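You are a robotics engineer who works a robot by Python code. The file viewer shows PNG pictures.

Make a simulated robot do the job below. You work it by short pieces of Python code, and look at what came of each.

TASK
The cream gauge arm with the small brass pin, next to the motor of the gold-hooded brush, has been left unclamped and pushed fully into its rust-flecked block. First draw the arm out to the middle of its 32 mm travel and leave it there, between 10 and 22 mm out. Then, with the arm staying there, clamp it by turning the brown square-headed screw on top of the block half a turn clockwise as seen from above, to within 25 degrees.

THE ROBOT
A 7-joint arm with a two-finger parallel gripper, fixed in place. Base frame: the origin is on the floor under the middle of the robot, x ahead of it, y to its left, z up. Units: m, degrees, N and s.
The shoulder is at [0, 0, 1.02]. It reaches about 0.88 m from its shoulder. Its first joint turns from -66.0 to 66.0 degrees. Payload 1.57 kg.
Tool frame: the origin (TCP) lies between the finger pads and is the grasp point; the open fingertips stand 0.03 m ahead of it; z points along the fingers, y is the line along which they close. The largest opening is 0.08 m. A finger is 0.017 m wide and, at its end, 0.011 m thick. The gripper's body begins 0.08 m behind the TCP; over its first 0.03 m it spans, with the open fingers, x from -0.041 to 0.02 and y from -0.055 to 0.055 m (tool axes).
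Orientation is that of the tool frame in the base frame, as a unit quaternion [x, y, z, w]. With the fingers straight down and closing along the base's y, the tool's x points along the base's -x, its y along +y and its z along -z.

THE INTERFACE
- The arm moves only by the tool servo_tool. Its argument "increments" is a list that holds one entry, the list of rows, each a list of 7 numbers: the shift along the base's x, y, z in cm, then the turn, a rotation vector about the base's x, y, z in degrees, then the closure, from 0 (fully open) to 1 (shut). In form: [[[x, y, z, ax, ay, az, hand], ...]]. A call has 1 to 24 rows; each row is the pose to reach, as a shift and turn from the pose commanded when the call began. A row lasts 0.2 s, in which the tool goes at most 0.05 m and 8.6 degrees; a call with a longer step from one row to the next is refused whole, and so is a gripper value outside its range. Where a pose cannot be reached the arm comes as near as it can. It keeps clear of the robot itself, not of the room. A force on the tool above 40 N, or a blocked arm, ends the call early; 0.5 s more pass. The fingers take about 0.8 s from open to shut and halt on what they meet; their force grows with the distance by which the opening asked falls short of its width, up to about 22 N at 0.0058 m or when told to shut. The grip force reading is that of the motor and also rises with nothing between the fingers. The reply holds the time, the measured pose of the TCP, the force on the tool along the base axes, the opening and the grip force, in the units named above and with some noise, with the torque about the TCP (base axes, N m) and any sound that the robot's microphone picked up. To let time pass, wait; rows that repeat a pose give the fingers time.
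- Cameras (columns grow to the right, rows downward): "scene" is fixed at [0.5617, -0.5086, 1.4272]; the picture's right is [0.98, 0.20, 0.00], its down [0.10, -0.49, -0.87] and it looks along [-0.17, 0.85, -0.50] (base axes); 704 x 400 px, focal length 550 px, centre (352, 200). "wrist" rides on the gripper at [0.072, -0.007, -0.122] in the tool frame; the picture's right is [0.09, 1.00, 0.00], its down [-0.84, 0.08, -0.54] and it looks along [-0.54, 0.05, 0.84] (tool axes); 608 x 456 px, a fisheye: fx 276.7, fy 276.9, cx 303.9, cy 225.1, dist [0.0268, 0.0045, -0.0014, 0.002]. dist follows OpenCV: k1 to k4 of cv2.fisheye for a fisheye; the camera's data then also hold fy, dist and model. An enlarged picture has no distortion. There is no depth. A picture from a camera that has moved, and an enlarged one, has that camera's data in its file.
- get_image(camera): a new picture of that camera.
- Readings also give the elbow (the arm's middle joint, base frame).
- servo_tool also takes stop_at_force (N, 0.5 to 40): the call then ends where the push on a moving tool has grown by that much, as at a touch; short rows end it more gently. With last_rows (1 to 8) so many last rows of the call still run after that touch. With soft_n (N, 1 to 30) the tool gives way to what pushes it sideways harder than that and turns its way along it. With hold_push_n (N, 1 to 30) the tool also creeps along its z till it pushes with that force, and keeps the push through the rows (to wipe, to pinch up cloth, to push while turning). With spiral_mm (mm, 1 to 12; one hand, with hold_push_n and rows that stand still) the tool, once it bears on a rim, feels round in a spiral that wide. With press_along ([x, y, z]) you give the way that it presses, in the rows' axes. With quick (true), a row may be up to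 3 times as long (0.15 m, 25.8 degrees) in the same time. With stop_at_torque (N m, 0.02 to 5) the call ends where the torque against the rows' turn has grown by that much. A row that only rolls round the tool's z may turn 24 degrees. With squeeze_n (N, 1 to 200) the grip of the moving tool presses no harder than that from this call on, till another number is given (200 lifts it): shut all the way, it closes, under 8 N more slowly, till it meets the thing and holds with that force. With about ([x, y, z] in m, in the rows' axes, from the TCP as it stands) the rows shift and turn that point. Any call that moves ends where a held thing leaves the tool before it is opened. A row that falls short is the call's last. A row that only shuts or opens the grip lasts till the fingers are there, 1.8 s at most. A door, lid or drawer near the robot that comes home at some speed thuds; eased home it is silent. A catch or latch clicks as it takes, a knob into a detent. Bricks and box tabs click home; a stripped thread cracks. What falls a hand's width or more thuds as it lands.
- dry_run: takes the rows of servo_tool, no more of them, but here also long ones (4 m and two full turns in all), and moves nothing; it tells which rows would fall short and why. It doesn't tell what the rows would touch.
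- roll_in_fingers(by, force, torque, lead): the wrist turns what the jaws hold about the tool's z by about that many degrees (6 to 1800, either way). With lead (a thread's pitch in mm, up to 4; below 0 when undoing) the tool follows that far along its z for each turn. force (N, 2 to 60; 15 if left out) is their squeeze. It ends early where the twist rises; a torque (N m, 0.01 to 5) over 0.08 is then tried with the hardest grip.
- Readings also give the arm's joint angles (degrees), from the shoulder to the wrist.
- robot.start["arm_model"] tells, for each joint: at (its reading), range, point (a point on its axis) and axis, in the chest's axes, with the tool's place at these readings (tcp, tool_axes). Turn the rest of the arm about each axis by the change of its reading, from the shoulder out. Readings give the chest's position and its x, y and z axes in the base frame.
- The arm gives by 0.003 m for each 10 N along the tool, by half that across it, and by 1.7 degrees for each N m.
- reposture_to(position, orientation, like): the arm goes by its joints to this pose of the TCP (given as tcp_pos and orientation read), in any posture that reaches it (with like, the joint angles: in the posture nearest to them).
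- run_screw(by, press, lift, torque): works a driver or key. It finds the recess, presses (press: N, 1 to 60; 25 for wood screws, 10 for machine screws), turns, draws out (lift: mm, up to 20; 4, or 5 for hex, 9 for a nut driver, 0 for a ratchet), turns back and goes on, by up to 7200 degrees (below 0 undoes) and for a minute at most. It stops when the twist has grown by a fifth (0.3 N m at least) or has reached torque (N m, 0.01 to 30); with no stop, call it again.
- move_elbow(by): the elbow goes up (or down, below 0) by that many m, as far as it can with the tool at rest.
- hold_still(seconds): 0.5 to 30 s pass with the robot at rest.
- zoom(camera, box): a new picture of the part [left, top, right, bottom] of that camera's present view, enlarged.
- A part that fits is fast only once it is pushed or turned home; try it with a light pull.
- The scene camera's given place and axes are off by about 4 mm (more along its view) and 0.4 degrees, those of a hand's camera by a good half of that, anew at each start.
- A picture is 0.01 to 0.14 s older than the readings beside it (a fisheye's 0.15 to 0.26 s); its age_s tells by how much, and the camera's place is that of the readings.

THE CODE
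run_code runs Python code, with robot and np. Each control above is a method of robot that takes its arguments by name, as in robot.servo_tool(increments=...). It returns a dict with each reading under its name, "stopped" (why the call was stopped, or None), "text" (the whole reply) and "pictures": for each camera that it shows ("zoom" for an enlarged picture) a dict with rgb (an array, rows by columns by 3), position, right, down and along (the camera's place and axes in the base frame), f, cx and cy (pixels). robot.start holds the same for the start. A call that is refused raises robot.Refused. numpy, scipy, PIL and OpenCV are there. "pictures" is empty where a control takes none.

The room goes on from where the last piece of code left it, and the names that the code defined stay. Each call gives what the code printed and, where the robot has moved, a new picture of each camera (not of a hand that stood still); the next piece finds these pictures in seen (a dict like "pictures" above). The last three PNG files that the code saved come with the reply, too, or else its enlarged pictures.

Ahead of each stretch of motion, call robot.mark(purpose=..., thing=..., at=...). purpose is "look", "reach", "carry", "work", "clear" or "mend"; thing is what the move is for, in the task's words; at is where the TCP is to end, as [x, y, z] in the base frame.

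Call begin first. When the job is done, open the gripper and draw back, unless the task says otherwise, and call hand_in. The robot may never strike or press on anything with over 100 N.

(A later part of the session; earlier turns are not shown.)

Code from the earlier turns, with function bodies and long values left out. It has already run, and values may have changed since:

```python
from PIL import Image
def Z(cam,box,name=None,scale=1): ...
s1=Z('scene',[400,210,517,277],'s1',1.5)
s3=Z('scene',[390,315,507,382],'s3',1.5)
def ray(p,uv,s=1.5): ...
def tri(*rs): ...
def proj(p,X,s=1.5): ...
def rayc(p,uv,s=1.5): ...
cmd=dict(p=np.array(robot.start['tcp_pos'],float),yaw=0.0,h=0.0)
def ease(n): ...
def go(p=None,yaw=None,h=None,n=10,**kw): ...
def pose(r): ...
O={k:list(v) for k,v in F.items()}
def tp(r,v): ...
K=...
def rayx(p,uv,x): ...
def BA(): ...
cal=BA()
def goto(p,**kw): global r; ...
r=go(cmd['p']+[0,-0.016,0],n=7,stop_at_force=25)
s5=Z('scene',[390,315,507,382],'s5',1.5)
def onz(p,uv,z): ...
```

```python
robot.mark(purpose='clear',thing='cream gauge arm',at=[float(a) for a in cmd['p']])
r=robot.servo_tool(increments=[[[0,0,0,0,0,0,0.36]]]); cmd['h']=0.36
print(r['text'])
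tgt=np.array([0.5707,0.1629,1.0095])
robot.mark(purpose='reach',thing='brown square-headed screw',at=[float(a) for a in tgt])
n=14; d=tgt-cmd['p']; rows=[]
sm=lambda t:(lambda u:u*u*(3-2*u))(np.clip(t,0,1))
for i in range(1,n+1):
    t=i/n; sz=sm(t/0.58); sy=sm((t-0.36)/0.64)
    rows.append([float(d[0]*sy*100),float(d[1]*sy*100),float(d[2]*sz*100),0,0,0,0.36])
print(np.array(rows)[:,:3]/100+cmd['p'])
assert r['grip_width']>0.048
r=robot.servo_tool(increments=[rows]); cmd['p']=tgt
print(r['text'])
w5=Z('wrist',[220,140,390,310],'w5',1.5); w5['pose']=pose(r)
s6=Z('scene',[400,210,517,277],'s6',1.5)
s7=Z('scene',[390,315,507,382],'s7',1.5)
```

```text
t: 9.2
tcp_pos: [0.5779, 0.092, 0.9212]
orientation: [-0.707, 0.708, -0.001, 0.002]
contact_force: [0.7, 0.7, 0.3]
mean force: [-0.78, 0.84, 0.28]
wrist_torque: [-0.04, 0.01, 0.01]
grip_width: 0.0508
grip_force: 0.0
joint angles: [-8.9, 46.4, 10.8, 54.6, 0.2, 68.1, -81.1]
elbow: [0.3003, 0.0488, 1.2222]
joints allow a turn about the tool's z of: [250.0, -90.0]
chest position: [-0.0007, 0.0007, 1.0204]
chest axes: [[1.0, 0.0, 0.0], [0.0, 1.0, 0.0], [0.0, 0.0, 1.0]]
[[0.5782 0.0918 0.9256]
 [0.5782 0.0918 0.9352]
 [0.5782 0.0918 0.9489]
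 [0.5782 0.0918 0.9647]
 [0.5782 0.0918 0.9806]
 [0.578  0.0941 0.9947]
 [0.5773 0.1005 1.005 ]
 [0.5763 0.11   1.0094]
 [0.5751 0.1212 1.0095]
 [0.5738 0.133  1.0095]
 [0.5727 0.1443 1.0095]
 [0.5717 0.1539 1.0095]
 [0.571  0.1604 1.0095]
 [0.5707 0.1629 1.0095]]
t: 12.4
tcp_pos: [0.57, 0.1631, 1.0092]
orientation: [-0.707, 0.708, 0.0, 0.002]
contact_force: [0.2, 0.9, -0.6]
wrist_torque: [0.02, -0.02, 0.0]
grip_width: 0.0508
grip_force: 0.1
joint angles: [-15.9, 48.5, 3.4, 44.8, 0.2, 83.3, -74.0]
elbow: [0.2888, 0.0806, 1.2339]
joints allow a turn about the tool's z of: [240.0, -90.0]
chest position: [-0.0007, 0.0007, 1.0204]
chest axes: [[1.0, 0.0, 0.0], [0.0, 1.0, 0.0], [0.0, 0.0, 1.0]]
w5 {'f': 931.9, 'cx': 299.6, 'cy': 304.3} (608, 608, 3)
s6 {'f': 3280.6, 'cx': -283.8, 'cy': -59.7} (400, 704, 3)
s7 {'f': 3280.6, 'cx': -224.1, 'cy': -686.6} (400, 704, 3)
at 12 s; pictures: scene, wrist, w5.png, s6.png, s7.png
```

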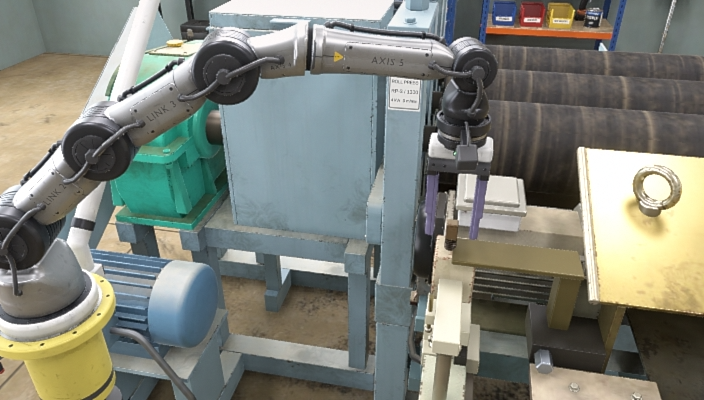

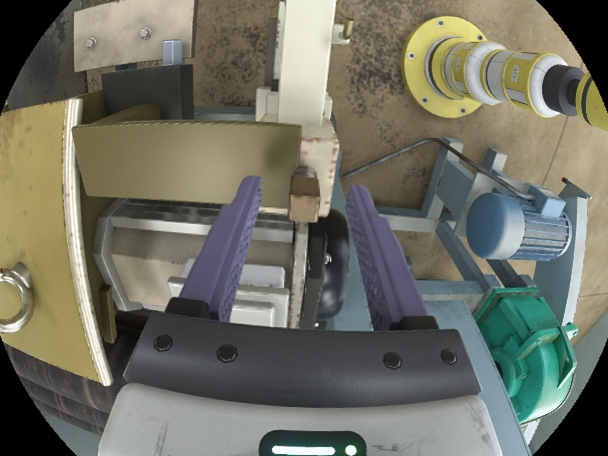

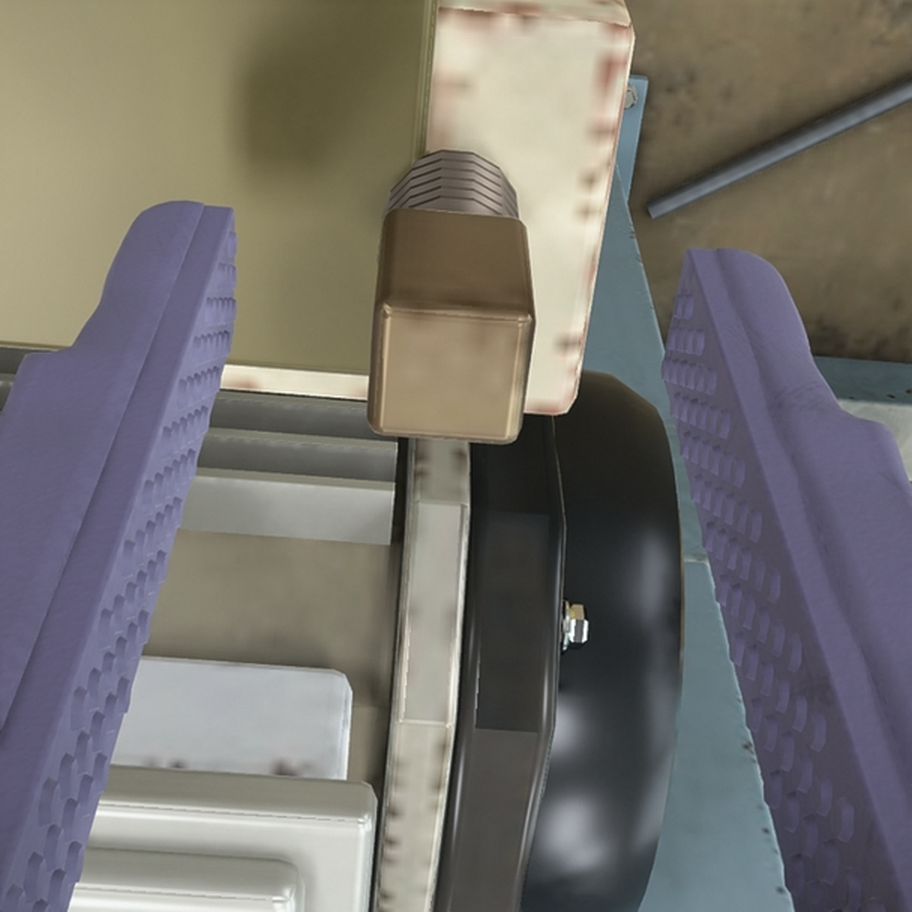

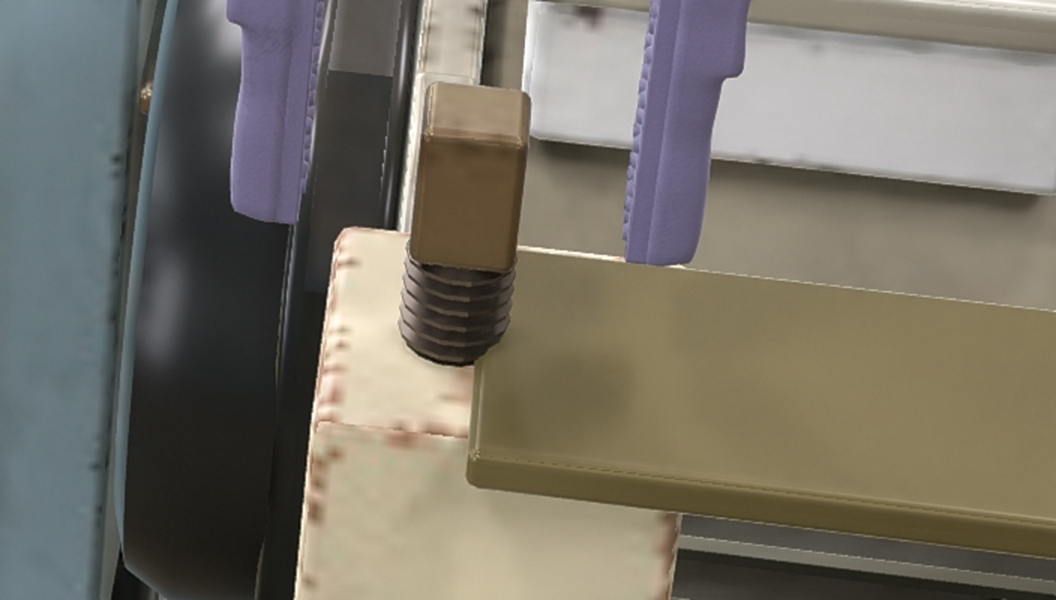

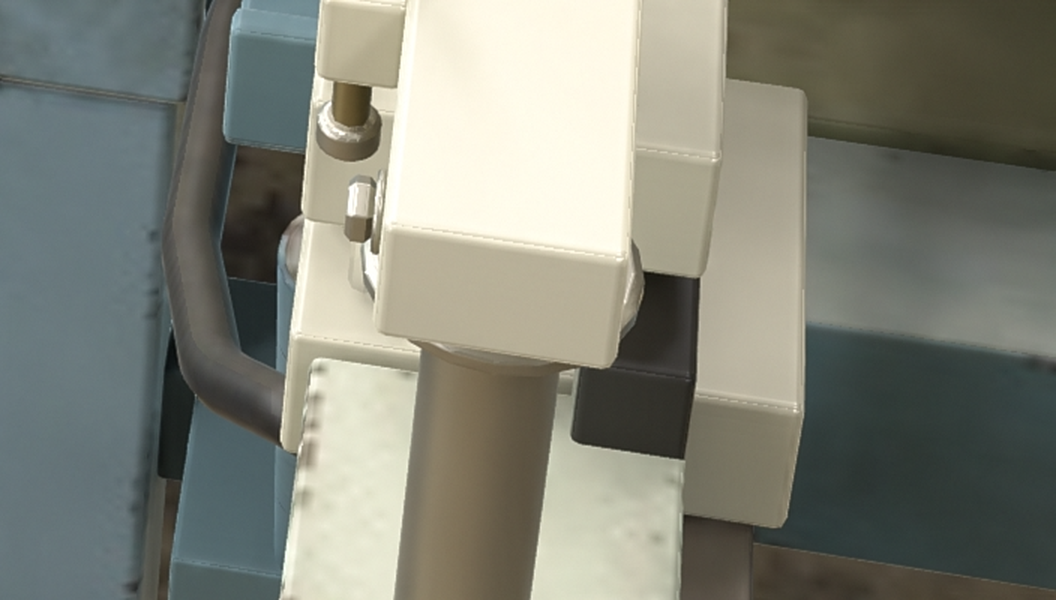

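```python
r2=r
for k,uv in [('screw c',(451,374)),('screw --',(535,316)),('screw -+',(520,445)),('screw ++',(366,432)),('screw +-',(378,303)),('head bot --',(526,218)),('blk top --',(633,24)),('blk top -+',(571,415))]:
    O[k].append((w5,uv))
K+=[(tp(r2,[0.0075,0.0254,0.03]),s6,(296,223)),(tp(r2,[0.0075,-0.0254,0.03]),s6,(626,262)),(tp(r2,[0.0075,0.0254,0.03]),w5,(688,249)),(tp(r2,[0.0075,-0.0254,0.03]),w5,(233,207))]
cal=BA()
print(robot.dry_run(increments=[[[0,0,0,0,0,-a,1] for a in (45,90,135,179)]])['text'])
```

```text
cost 37.864565853102825 [-0.      0.0001  0.0021] [-0.039  -0.2825  0.0279] [-0.0001 -0.0083 -0.0009] [-0.2998 -0.331   0.3718]
screw c [0.5707 0.1629 0.9997] [0.0002 0.0001 0.0011 0.0009]
screw -- [0.5627 0.155  0.9999] [0.0003 0.0002 0.001  0.001 ]
screw -+ [0.5626 0.171  0.9996] [0.0002 0.0001 0.0009 0.0011]
screw ++ [0.579  0.1712 0.9994] [0.0004 0.0001 0.001  0.0006]
screw +- [0.5788 0.1551 1.    ] [0.0003 0.0002 0.0011 0.0009]
head bot -- [0.5628 0.1547 0.9758] [0.0003 0.0003 0.0008 0.0011]
arm end top -- [0.5606 0.0248 0.9159] [0.0003 0.0004 0.0005]
arm end top +- [0.5946 0.0247 0.9165] [0.0002 0.0002 0.0003]
arm end bot -- [0.5609 0.0251 0.8944] [0.0006 0.0006]
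arm blk top - [0.5602 0.1362 0.9171] [0.0001 0.0001]
blk top -- [0.5506 0.1375 0.9538] [0.0004 0.0004 0.0007 0.0011]
blk top -+ [0.5502 0.1944 0.9536] [0.0002 0.0002 0.0007 0.0009]
pin tip [0.553  0.0734 0.9468] [0.0005 0.0002 0.0006]
pin base [0.5529 0.0809 0.9142] [0.0001 0.0001]
pinblk top -- [0.5475 0.0728 0.9136] [0.0002 0.0004 0.0005]
bolt [0.5554 0.0427 0.901 ] [0.0004 0.0004]
plate top -- [0.5756 0.1285 0.9577] [0.0003 0.0002 0.0004]
arm blk top + [0.5944 0.1353 0.9181] [0.0001 0.0001]
K [-0.     -0.0002 -0.0003]
K [ 0.0002 -0.0011 -0.0016]
K [-0.0002 -0.0001 -0.    ]
K [-0.0002 -0.0014 -0.0006]
K [-0.0004 -0.0004 -0.0005]
K [-0.0003 -0.0002 -0.0001]
K [0.0002 0.0004 0.0007]
K [ 0.     -0.0006 -0.0009]
K [0.0005 0.0014 0.0005]
K [ 0.0001 -0.0001 -0.    ]
every row is in reach
at 12 s; pictures: scene, wrist
```

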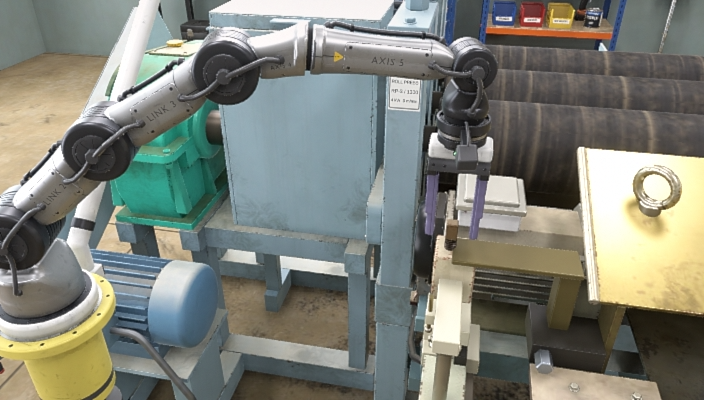

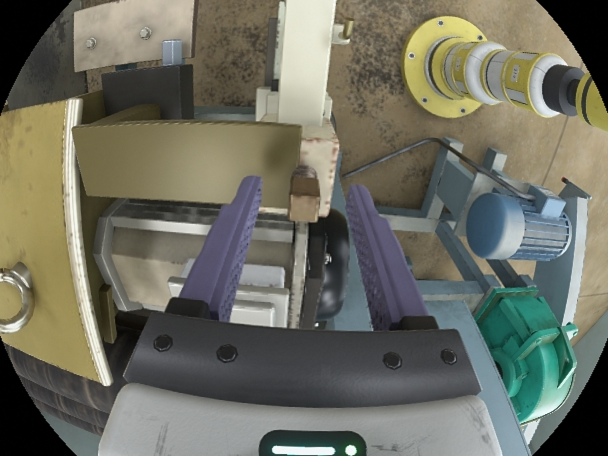

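```python
h0=Z('wrist',[270,165,340,235],'h0',1.0)
r=robot.servo_tool(increments=[[[0,0,0,0,0,0,1.0]]]); cmd['h']=1.0
print(r['text']); rg=r
assert 0.012<r['grip_width']<0.019 and np.linalg.norm(r['contact_force'])<10
robot.mark(purpose='work',thing='brown square-headed screw',at=[float(a) for a in cmd['p']])
r=go(yaw=-90,n=24,stop_at_torque=0.6)
h1=Z('wrist',[270,165,340,235],'h1',1.0)
s8=Z('scene',[400,210,517,277],'s8',1.5)
```

```text
h0 {'f': 2268.1, 'cx': 294.5, 'cy': 514.0} (608, 608, 3)
t: 13.2
tcp_pos: [0.5705, 0.1632, 1.0092]
orientation: [-0.707, 0.708, -0.001, 0.002]
contact_force: [3.1, -0.3, 0.1]
mean force: [1.12, 0.3, 0.1]
wrist_torque: [-0.04, -0.05, 0.0]
grip_width: 0.0168
grip_force: 22.1
joint angles: [-15.9, 48.5, 3.4, 44.7, 0.2, 83.3, -74.0]
elbow: [0.2888, 0.0806, 1.2339]
joints allow a turn about the tool's z of: [240.0, -90.0]
chest position: [-0.0007, 0.0007, 1.0204]
chest axes: [[1.0, 0.0, 0.0], [0.0, 1.0, 0.0], [0.0, 0.0, 1.0]]
t: 18.2
tcp_pos: [0.572, 0.1626, 1.0078]
orientation: [0.704, 0.71, -0.001, 0.002]
contact_force: [0.3, -2.3, -0.8]
wrist_torque: [-0.2, -0.07, 0.1]
grip_width: 0.0168
grip_force: 21.8
joint angles: [-15.8, 48.3, 4.1, 44.2, -0.3, 83.5, 105.4]
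elbow: [0.2886, 0.0804, 1.235]
joints allow a turn about the tool's z of: [60.0, -270.0]
chest position: [-0.0007, 0.0006, 1.0204]
chest axes: [[1.0, 0.0, 0.0], [0.0, 1.0, 0.0001], [0.0, -0.0001, 1.0]]
h1 {'f': 2268.1, 'cx': 294.5, 'cy': 514.0} (608, 608, 3)
s8 {'f': 3280.6, 'cx': -283.8, 'cy': -59.7} (400, 704, 3)
at 18 s; pictures: scene, wrist, h0.png, h1.png, s8.png
```

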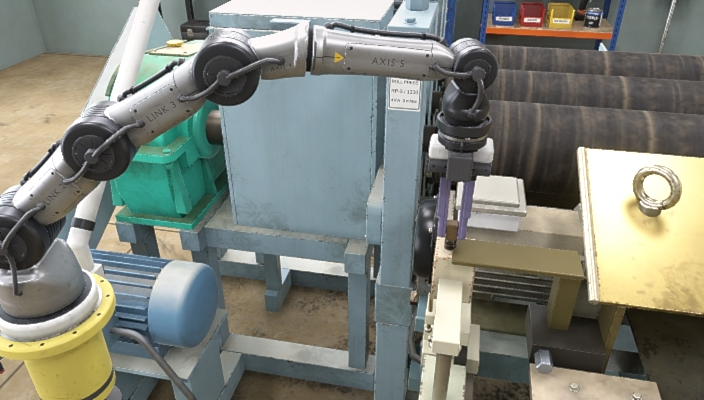

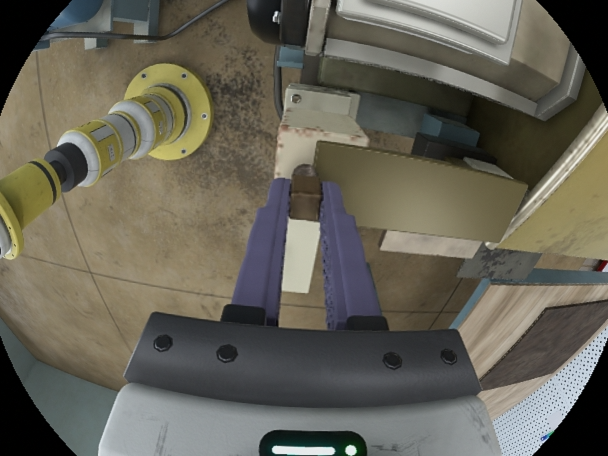

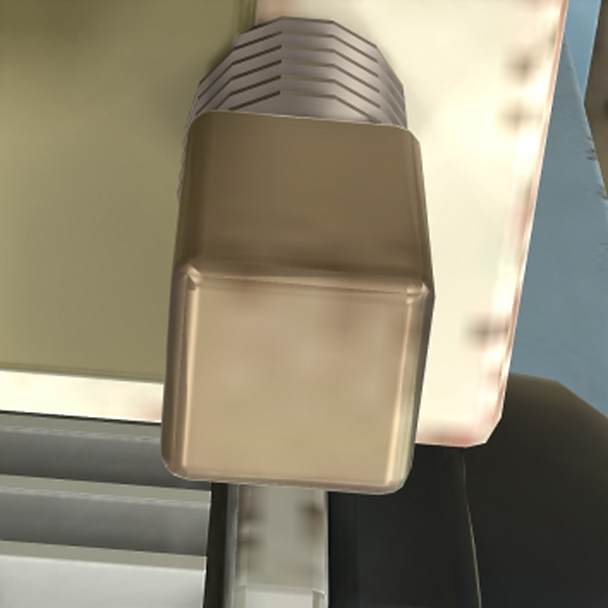

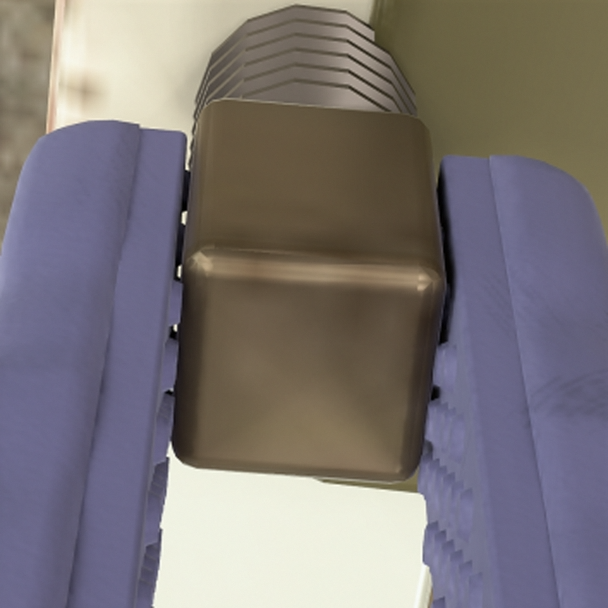

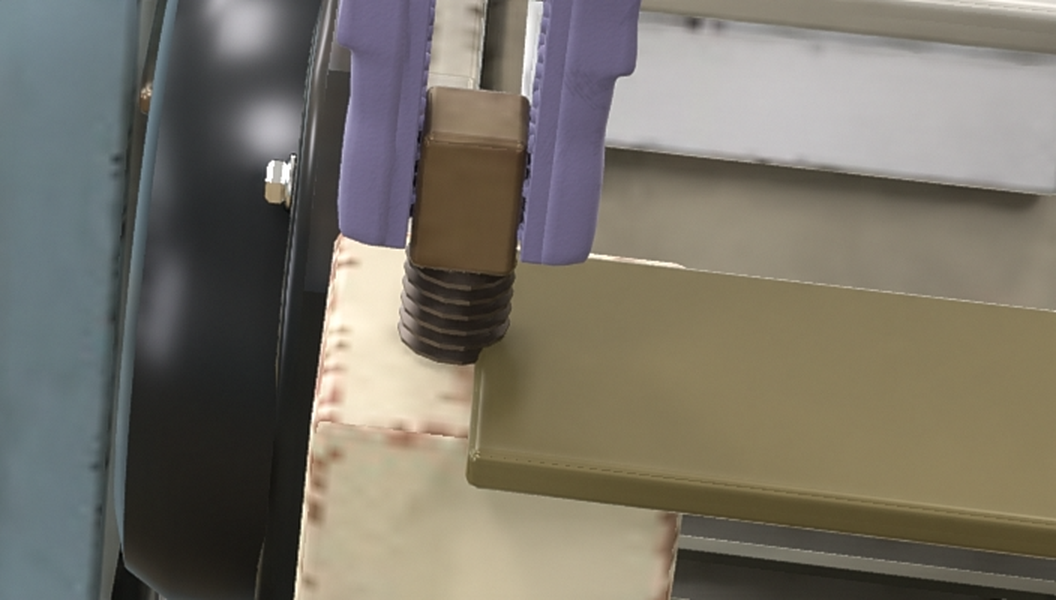

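```python
end=cmd['p']+[0,0,0.10]
robot.mark(purpose='clear',thing='brown square-headed screw',at=[float(a) for a in end])
r=robot.servo_tool(increments=[[[0,0,0,0,0,0,0.55]]]); cmd['h']=0.55
print(r['grip_width'],r['contact_force'])
assert r['grip_width']>0.028
r=go(end,h=0.0,n=7)
s9=Z('scene',[400,210,517,277],'s9',1.5)
s10=Z('scene',[390,315,507,382],'s10',1.5)
a=Image.fromarray(s1['rgb'][40:260,250:380]).resize((520,880),Image.LANCZOS);b=Image.fromarray(s9['rgb'][40:260,250:380]).resize((520,880),Image.LANCZOS)
Image.fromarray(np.hstack([np.array(a),np.array(b)])).save('cmp.png')
```

```text
0.0358 [-0.1, -0.5, 0.5]
t: 20.4
tcp_pos: [0.5704, 0.1623, 1.0996]
orientation: [0.707, 0.707, 0.003, 0.0]
contact_force: [-0.4, 0.1, 0.4]
wrist_torque: [0.04, 0.0, 0.0]
grip_width: 0.0778
grip_force: 0.2
joint angles: [-15.9, 64.4, -9.9, 13.2, 0.2, 112.0, 105.9]
elbow: [0.3227, 0.0929, 1.1844]
out of reach, approached as far as the arm can: row 6 (row 6: the arm is stretched; short by 0.004 m and 0.0 degrees)
joints allow a turn about the tool's z of: [60.0, -270.0]
chest position: [-0.0007, 0.0007, 1.0204]
chest axes: [[1.0, 0.0, 0.0], [0.0, 1.0, 0.0], [0.0, 0.0, 1.0]]
s9 {'f': 3280.6, 'cx': -283.8, 'cy': -59.7} (400, 704, 3)
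s10 {'f': 3280.6, 'cx': -224.1, 'cy': -686.6} (400, 704, 3)
at 20 s; pictures: scene, wrist, s9.png, s10.png, cmp.png
```

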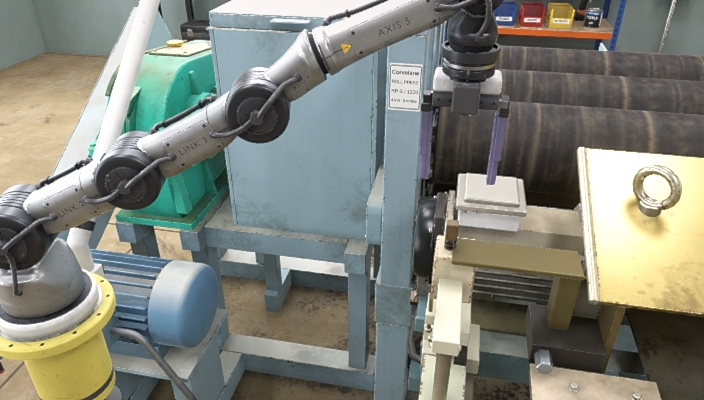

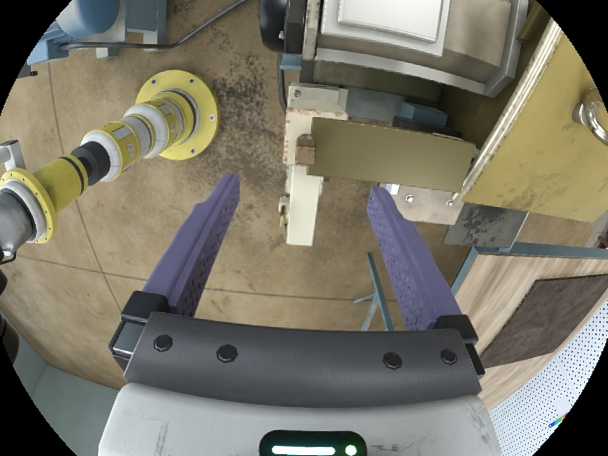

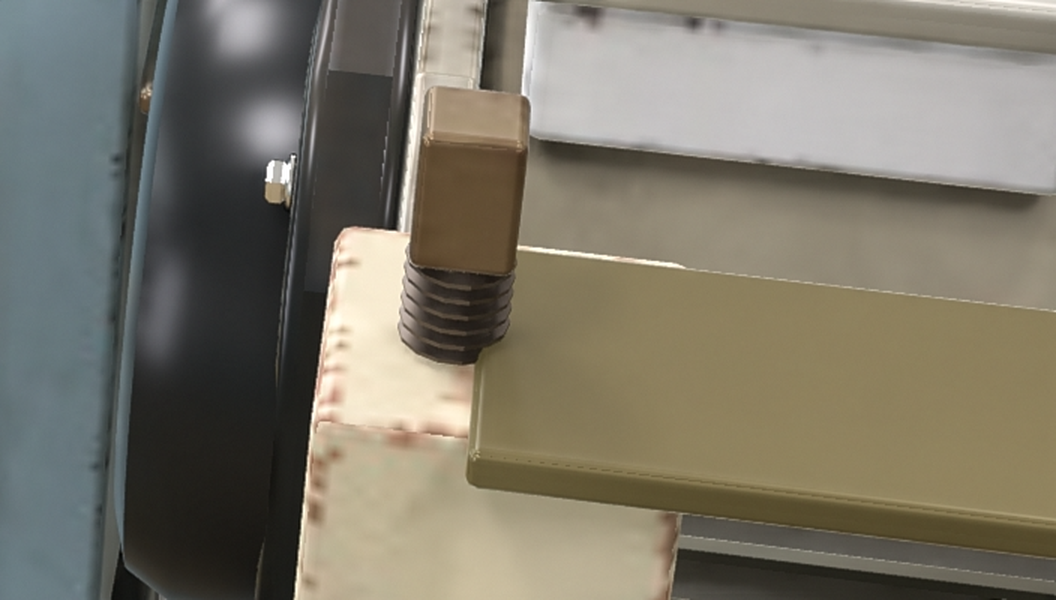

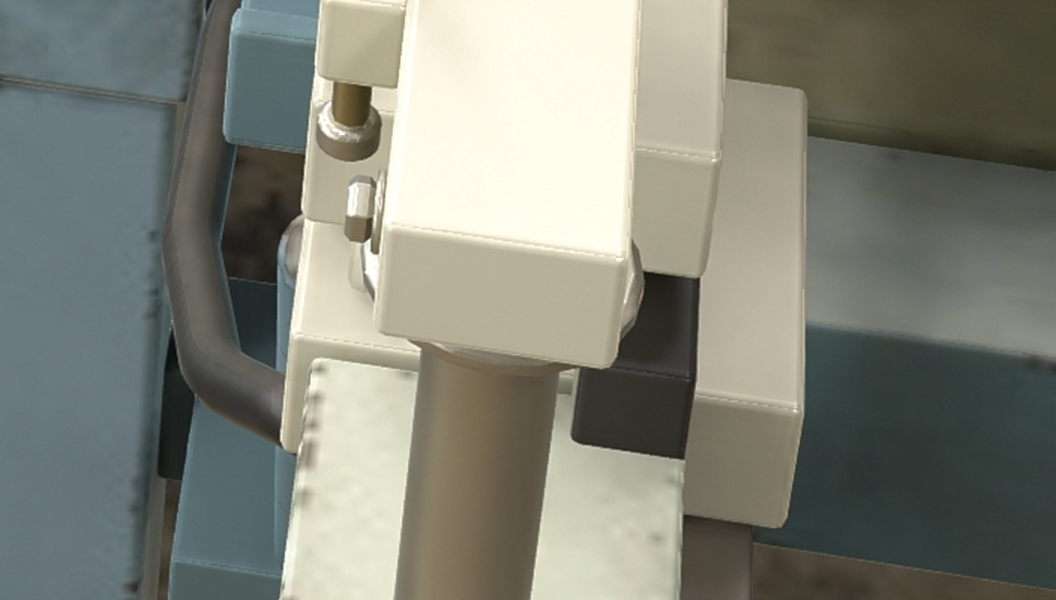

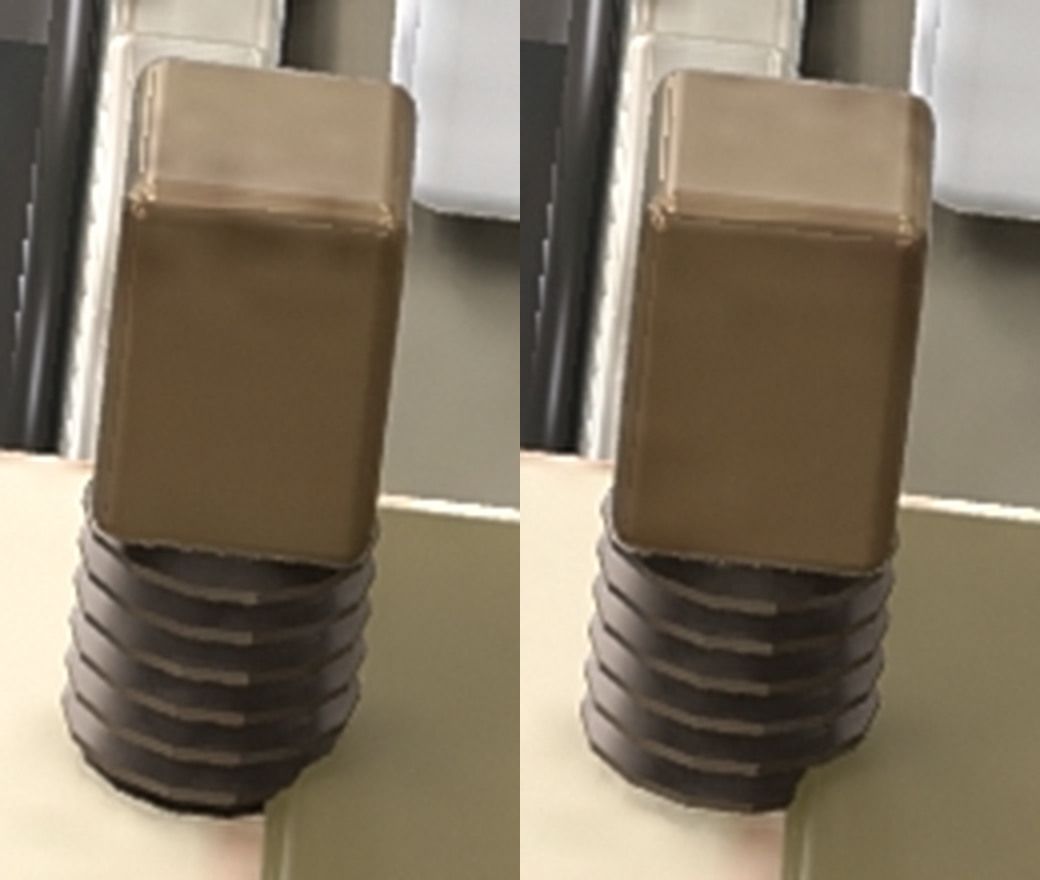

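Request:
hand_in()

```text
Handed in.
```

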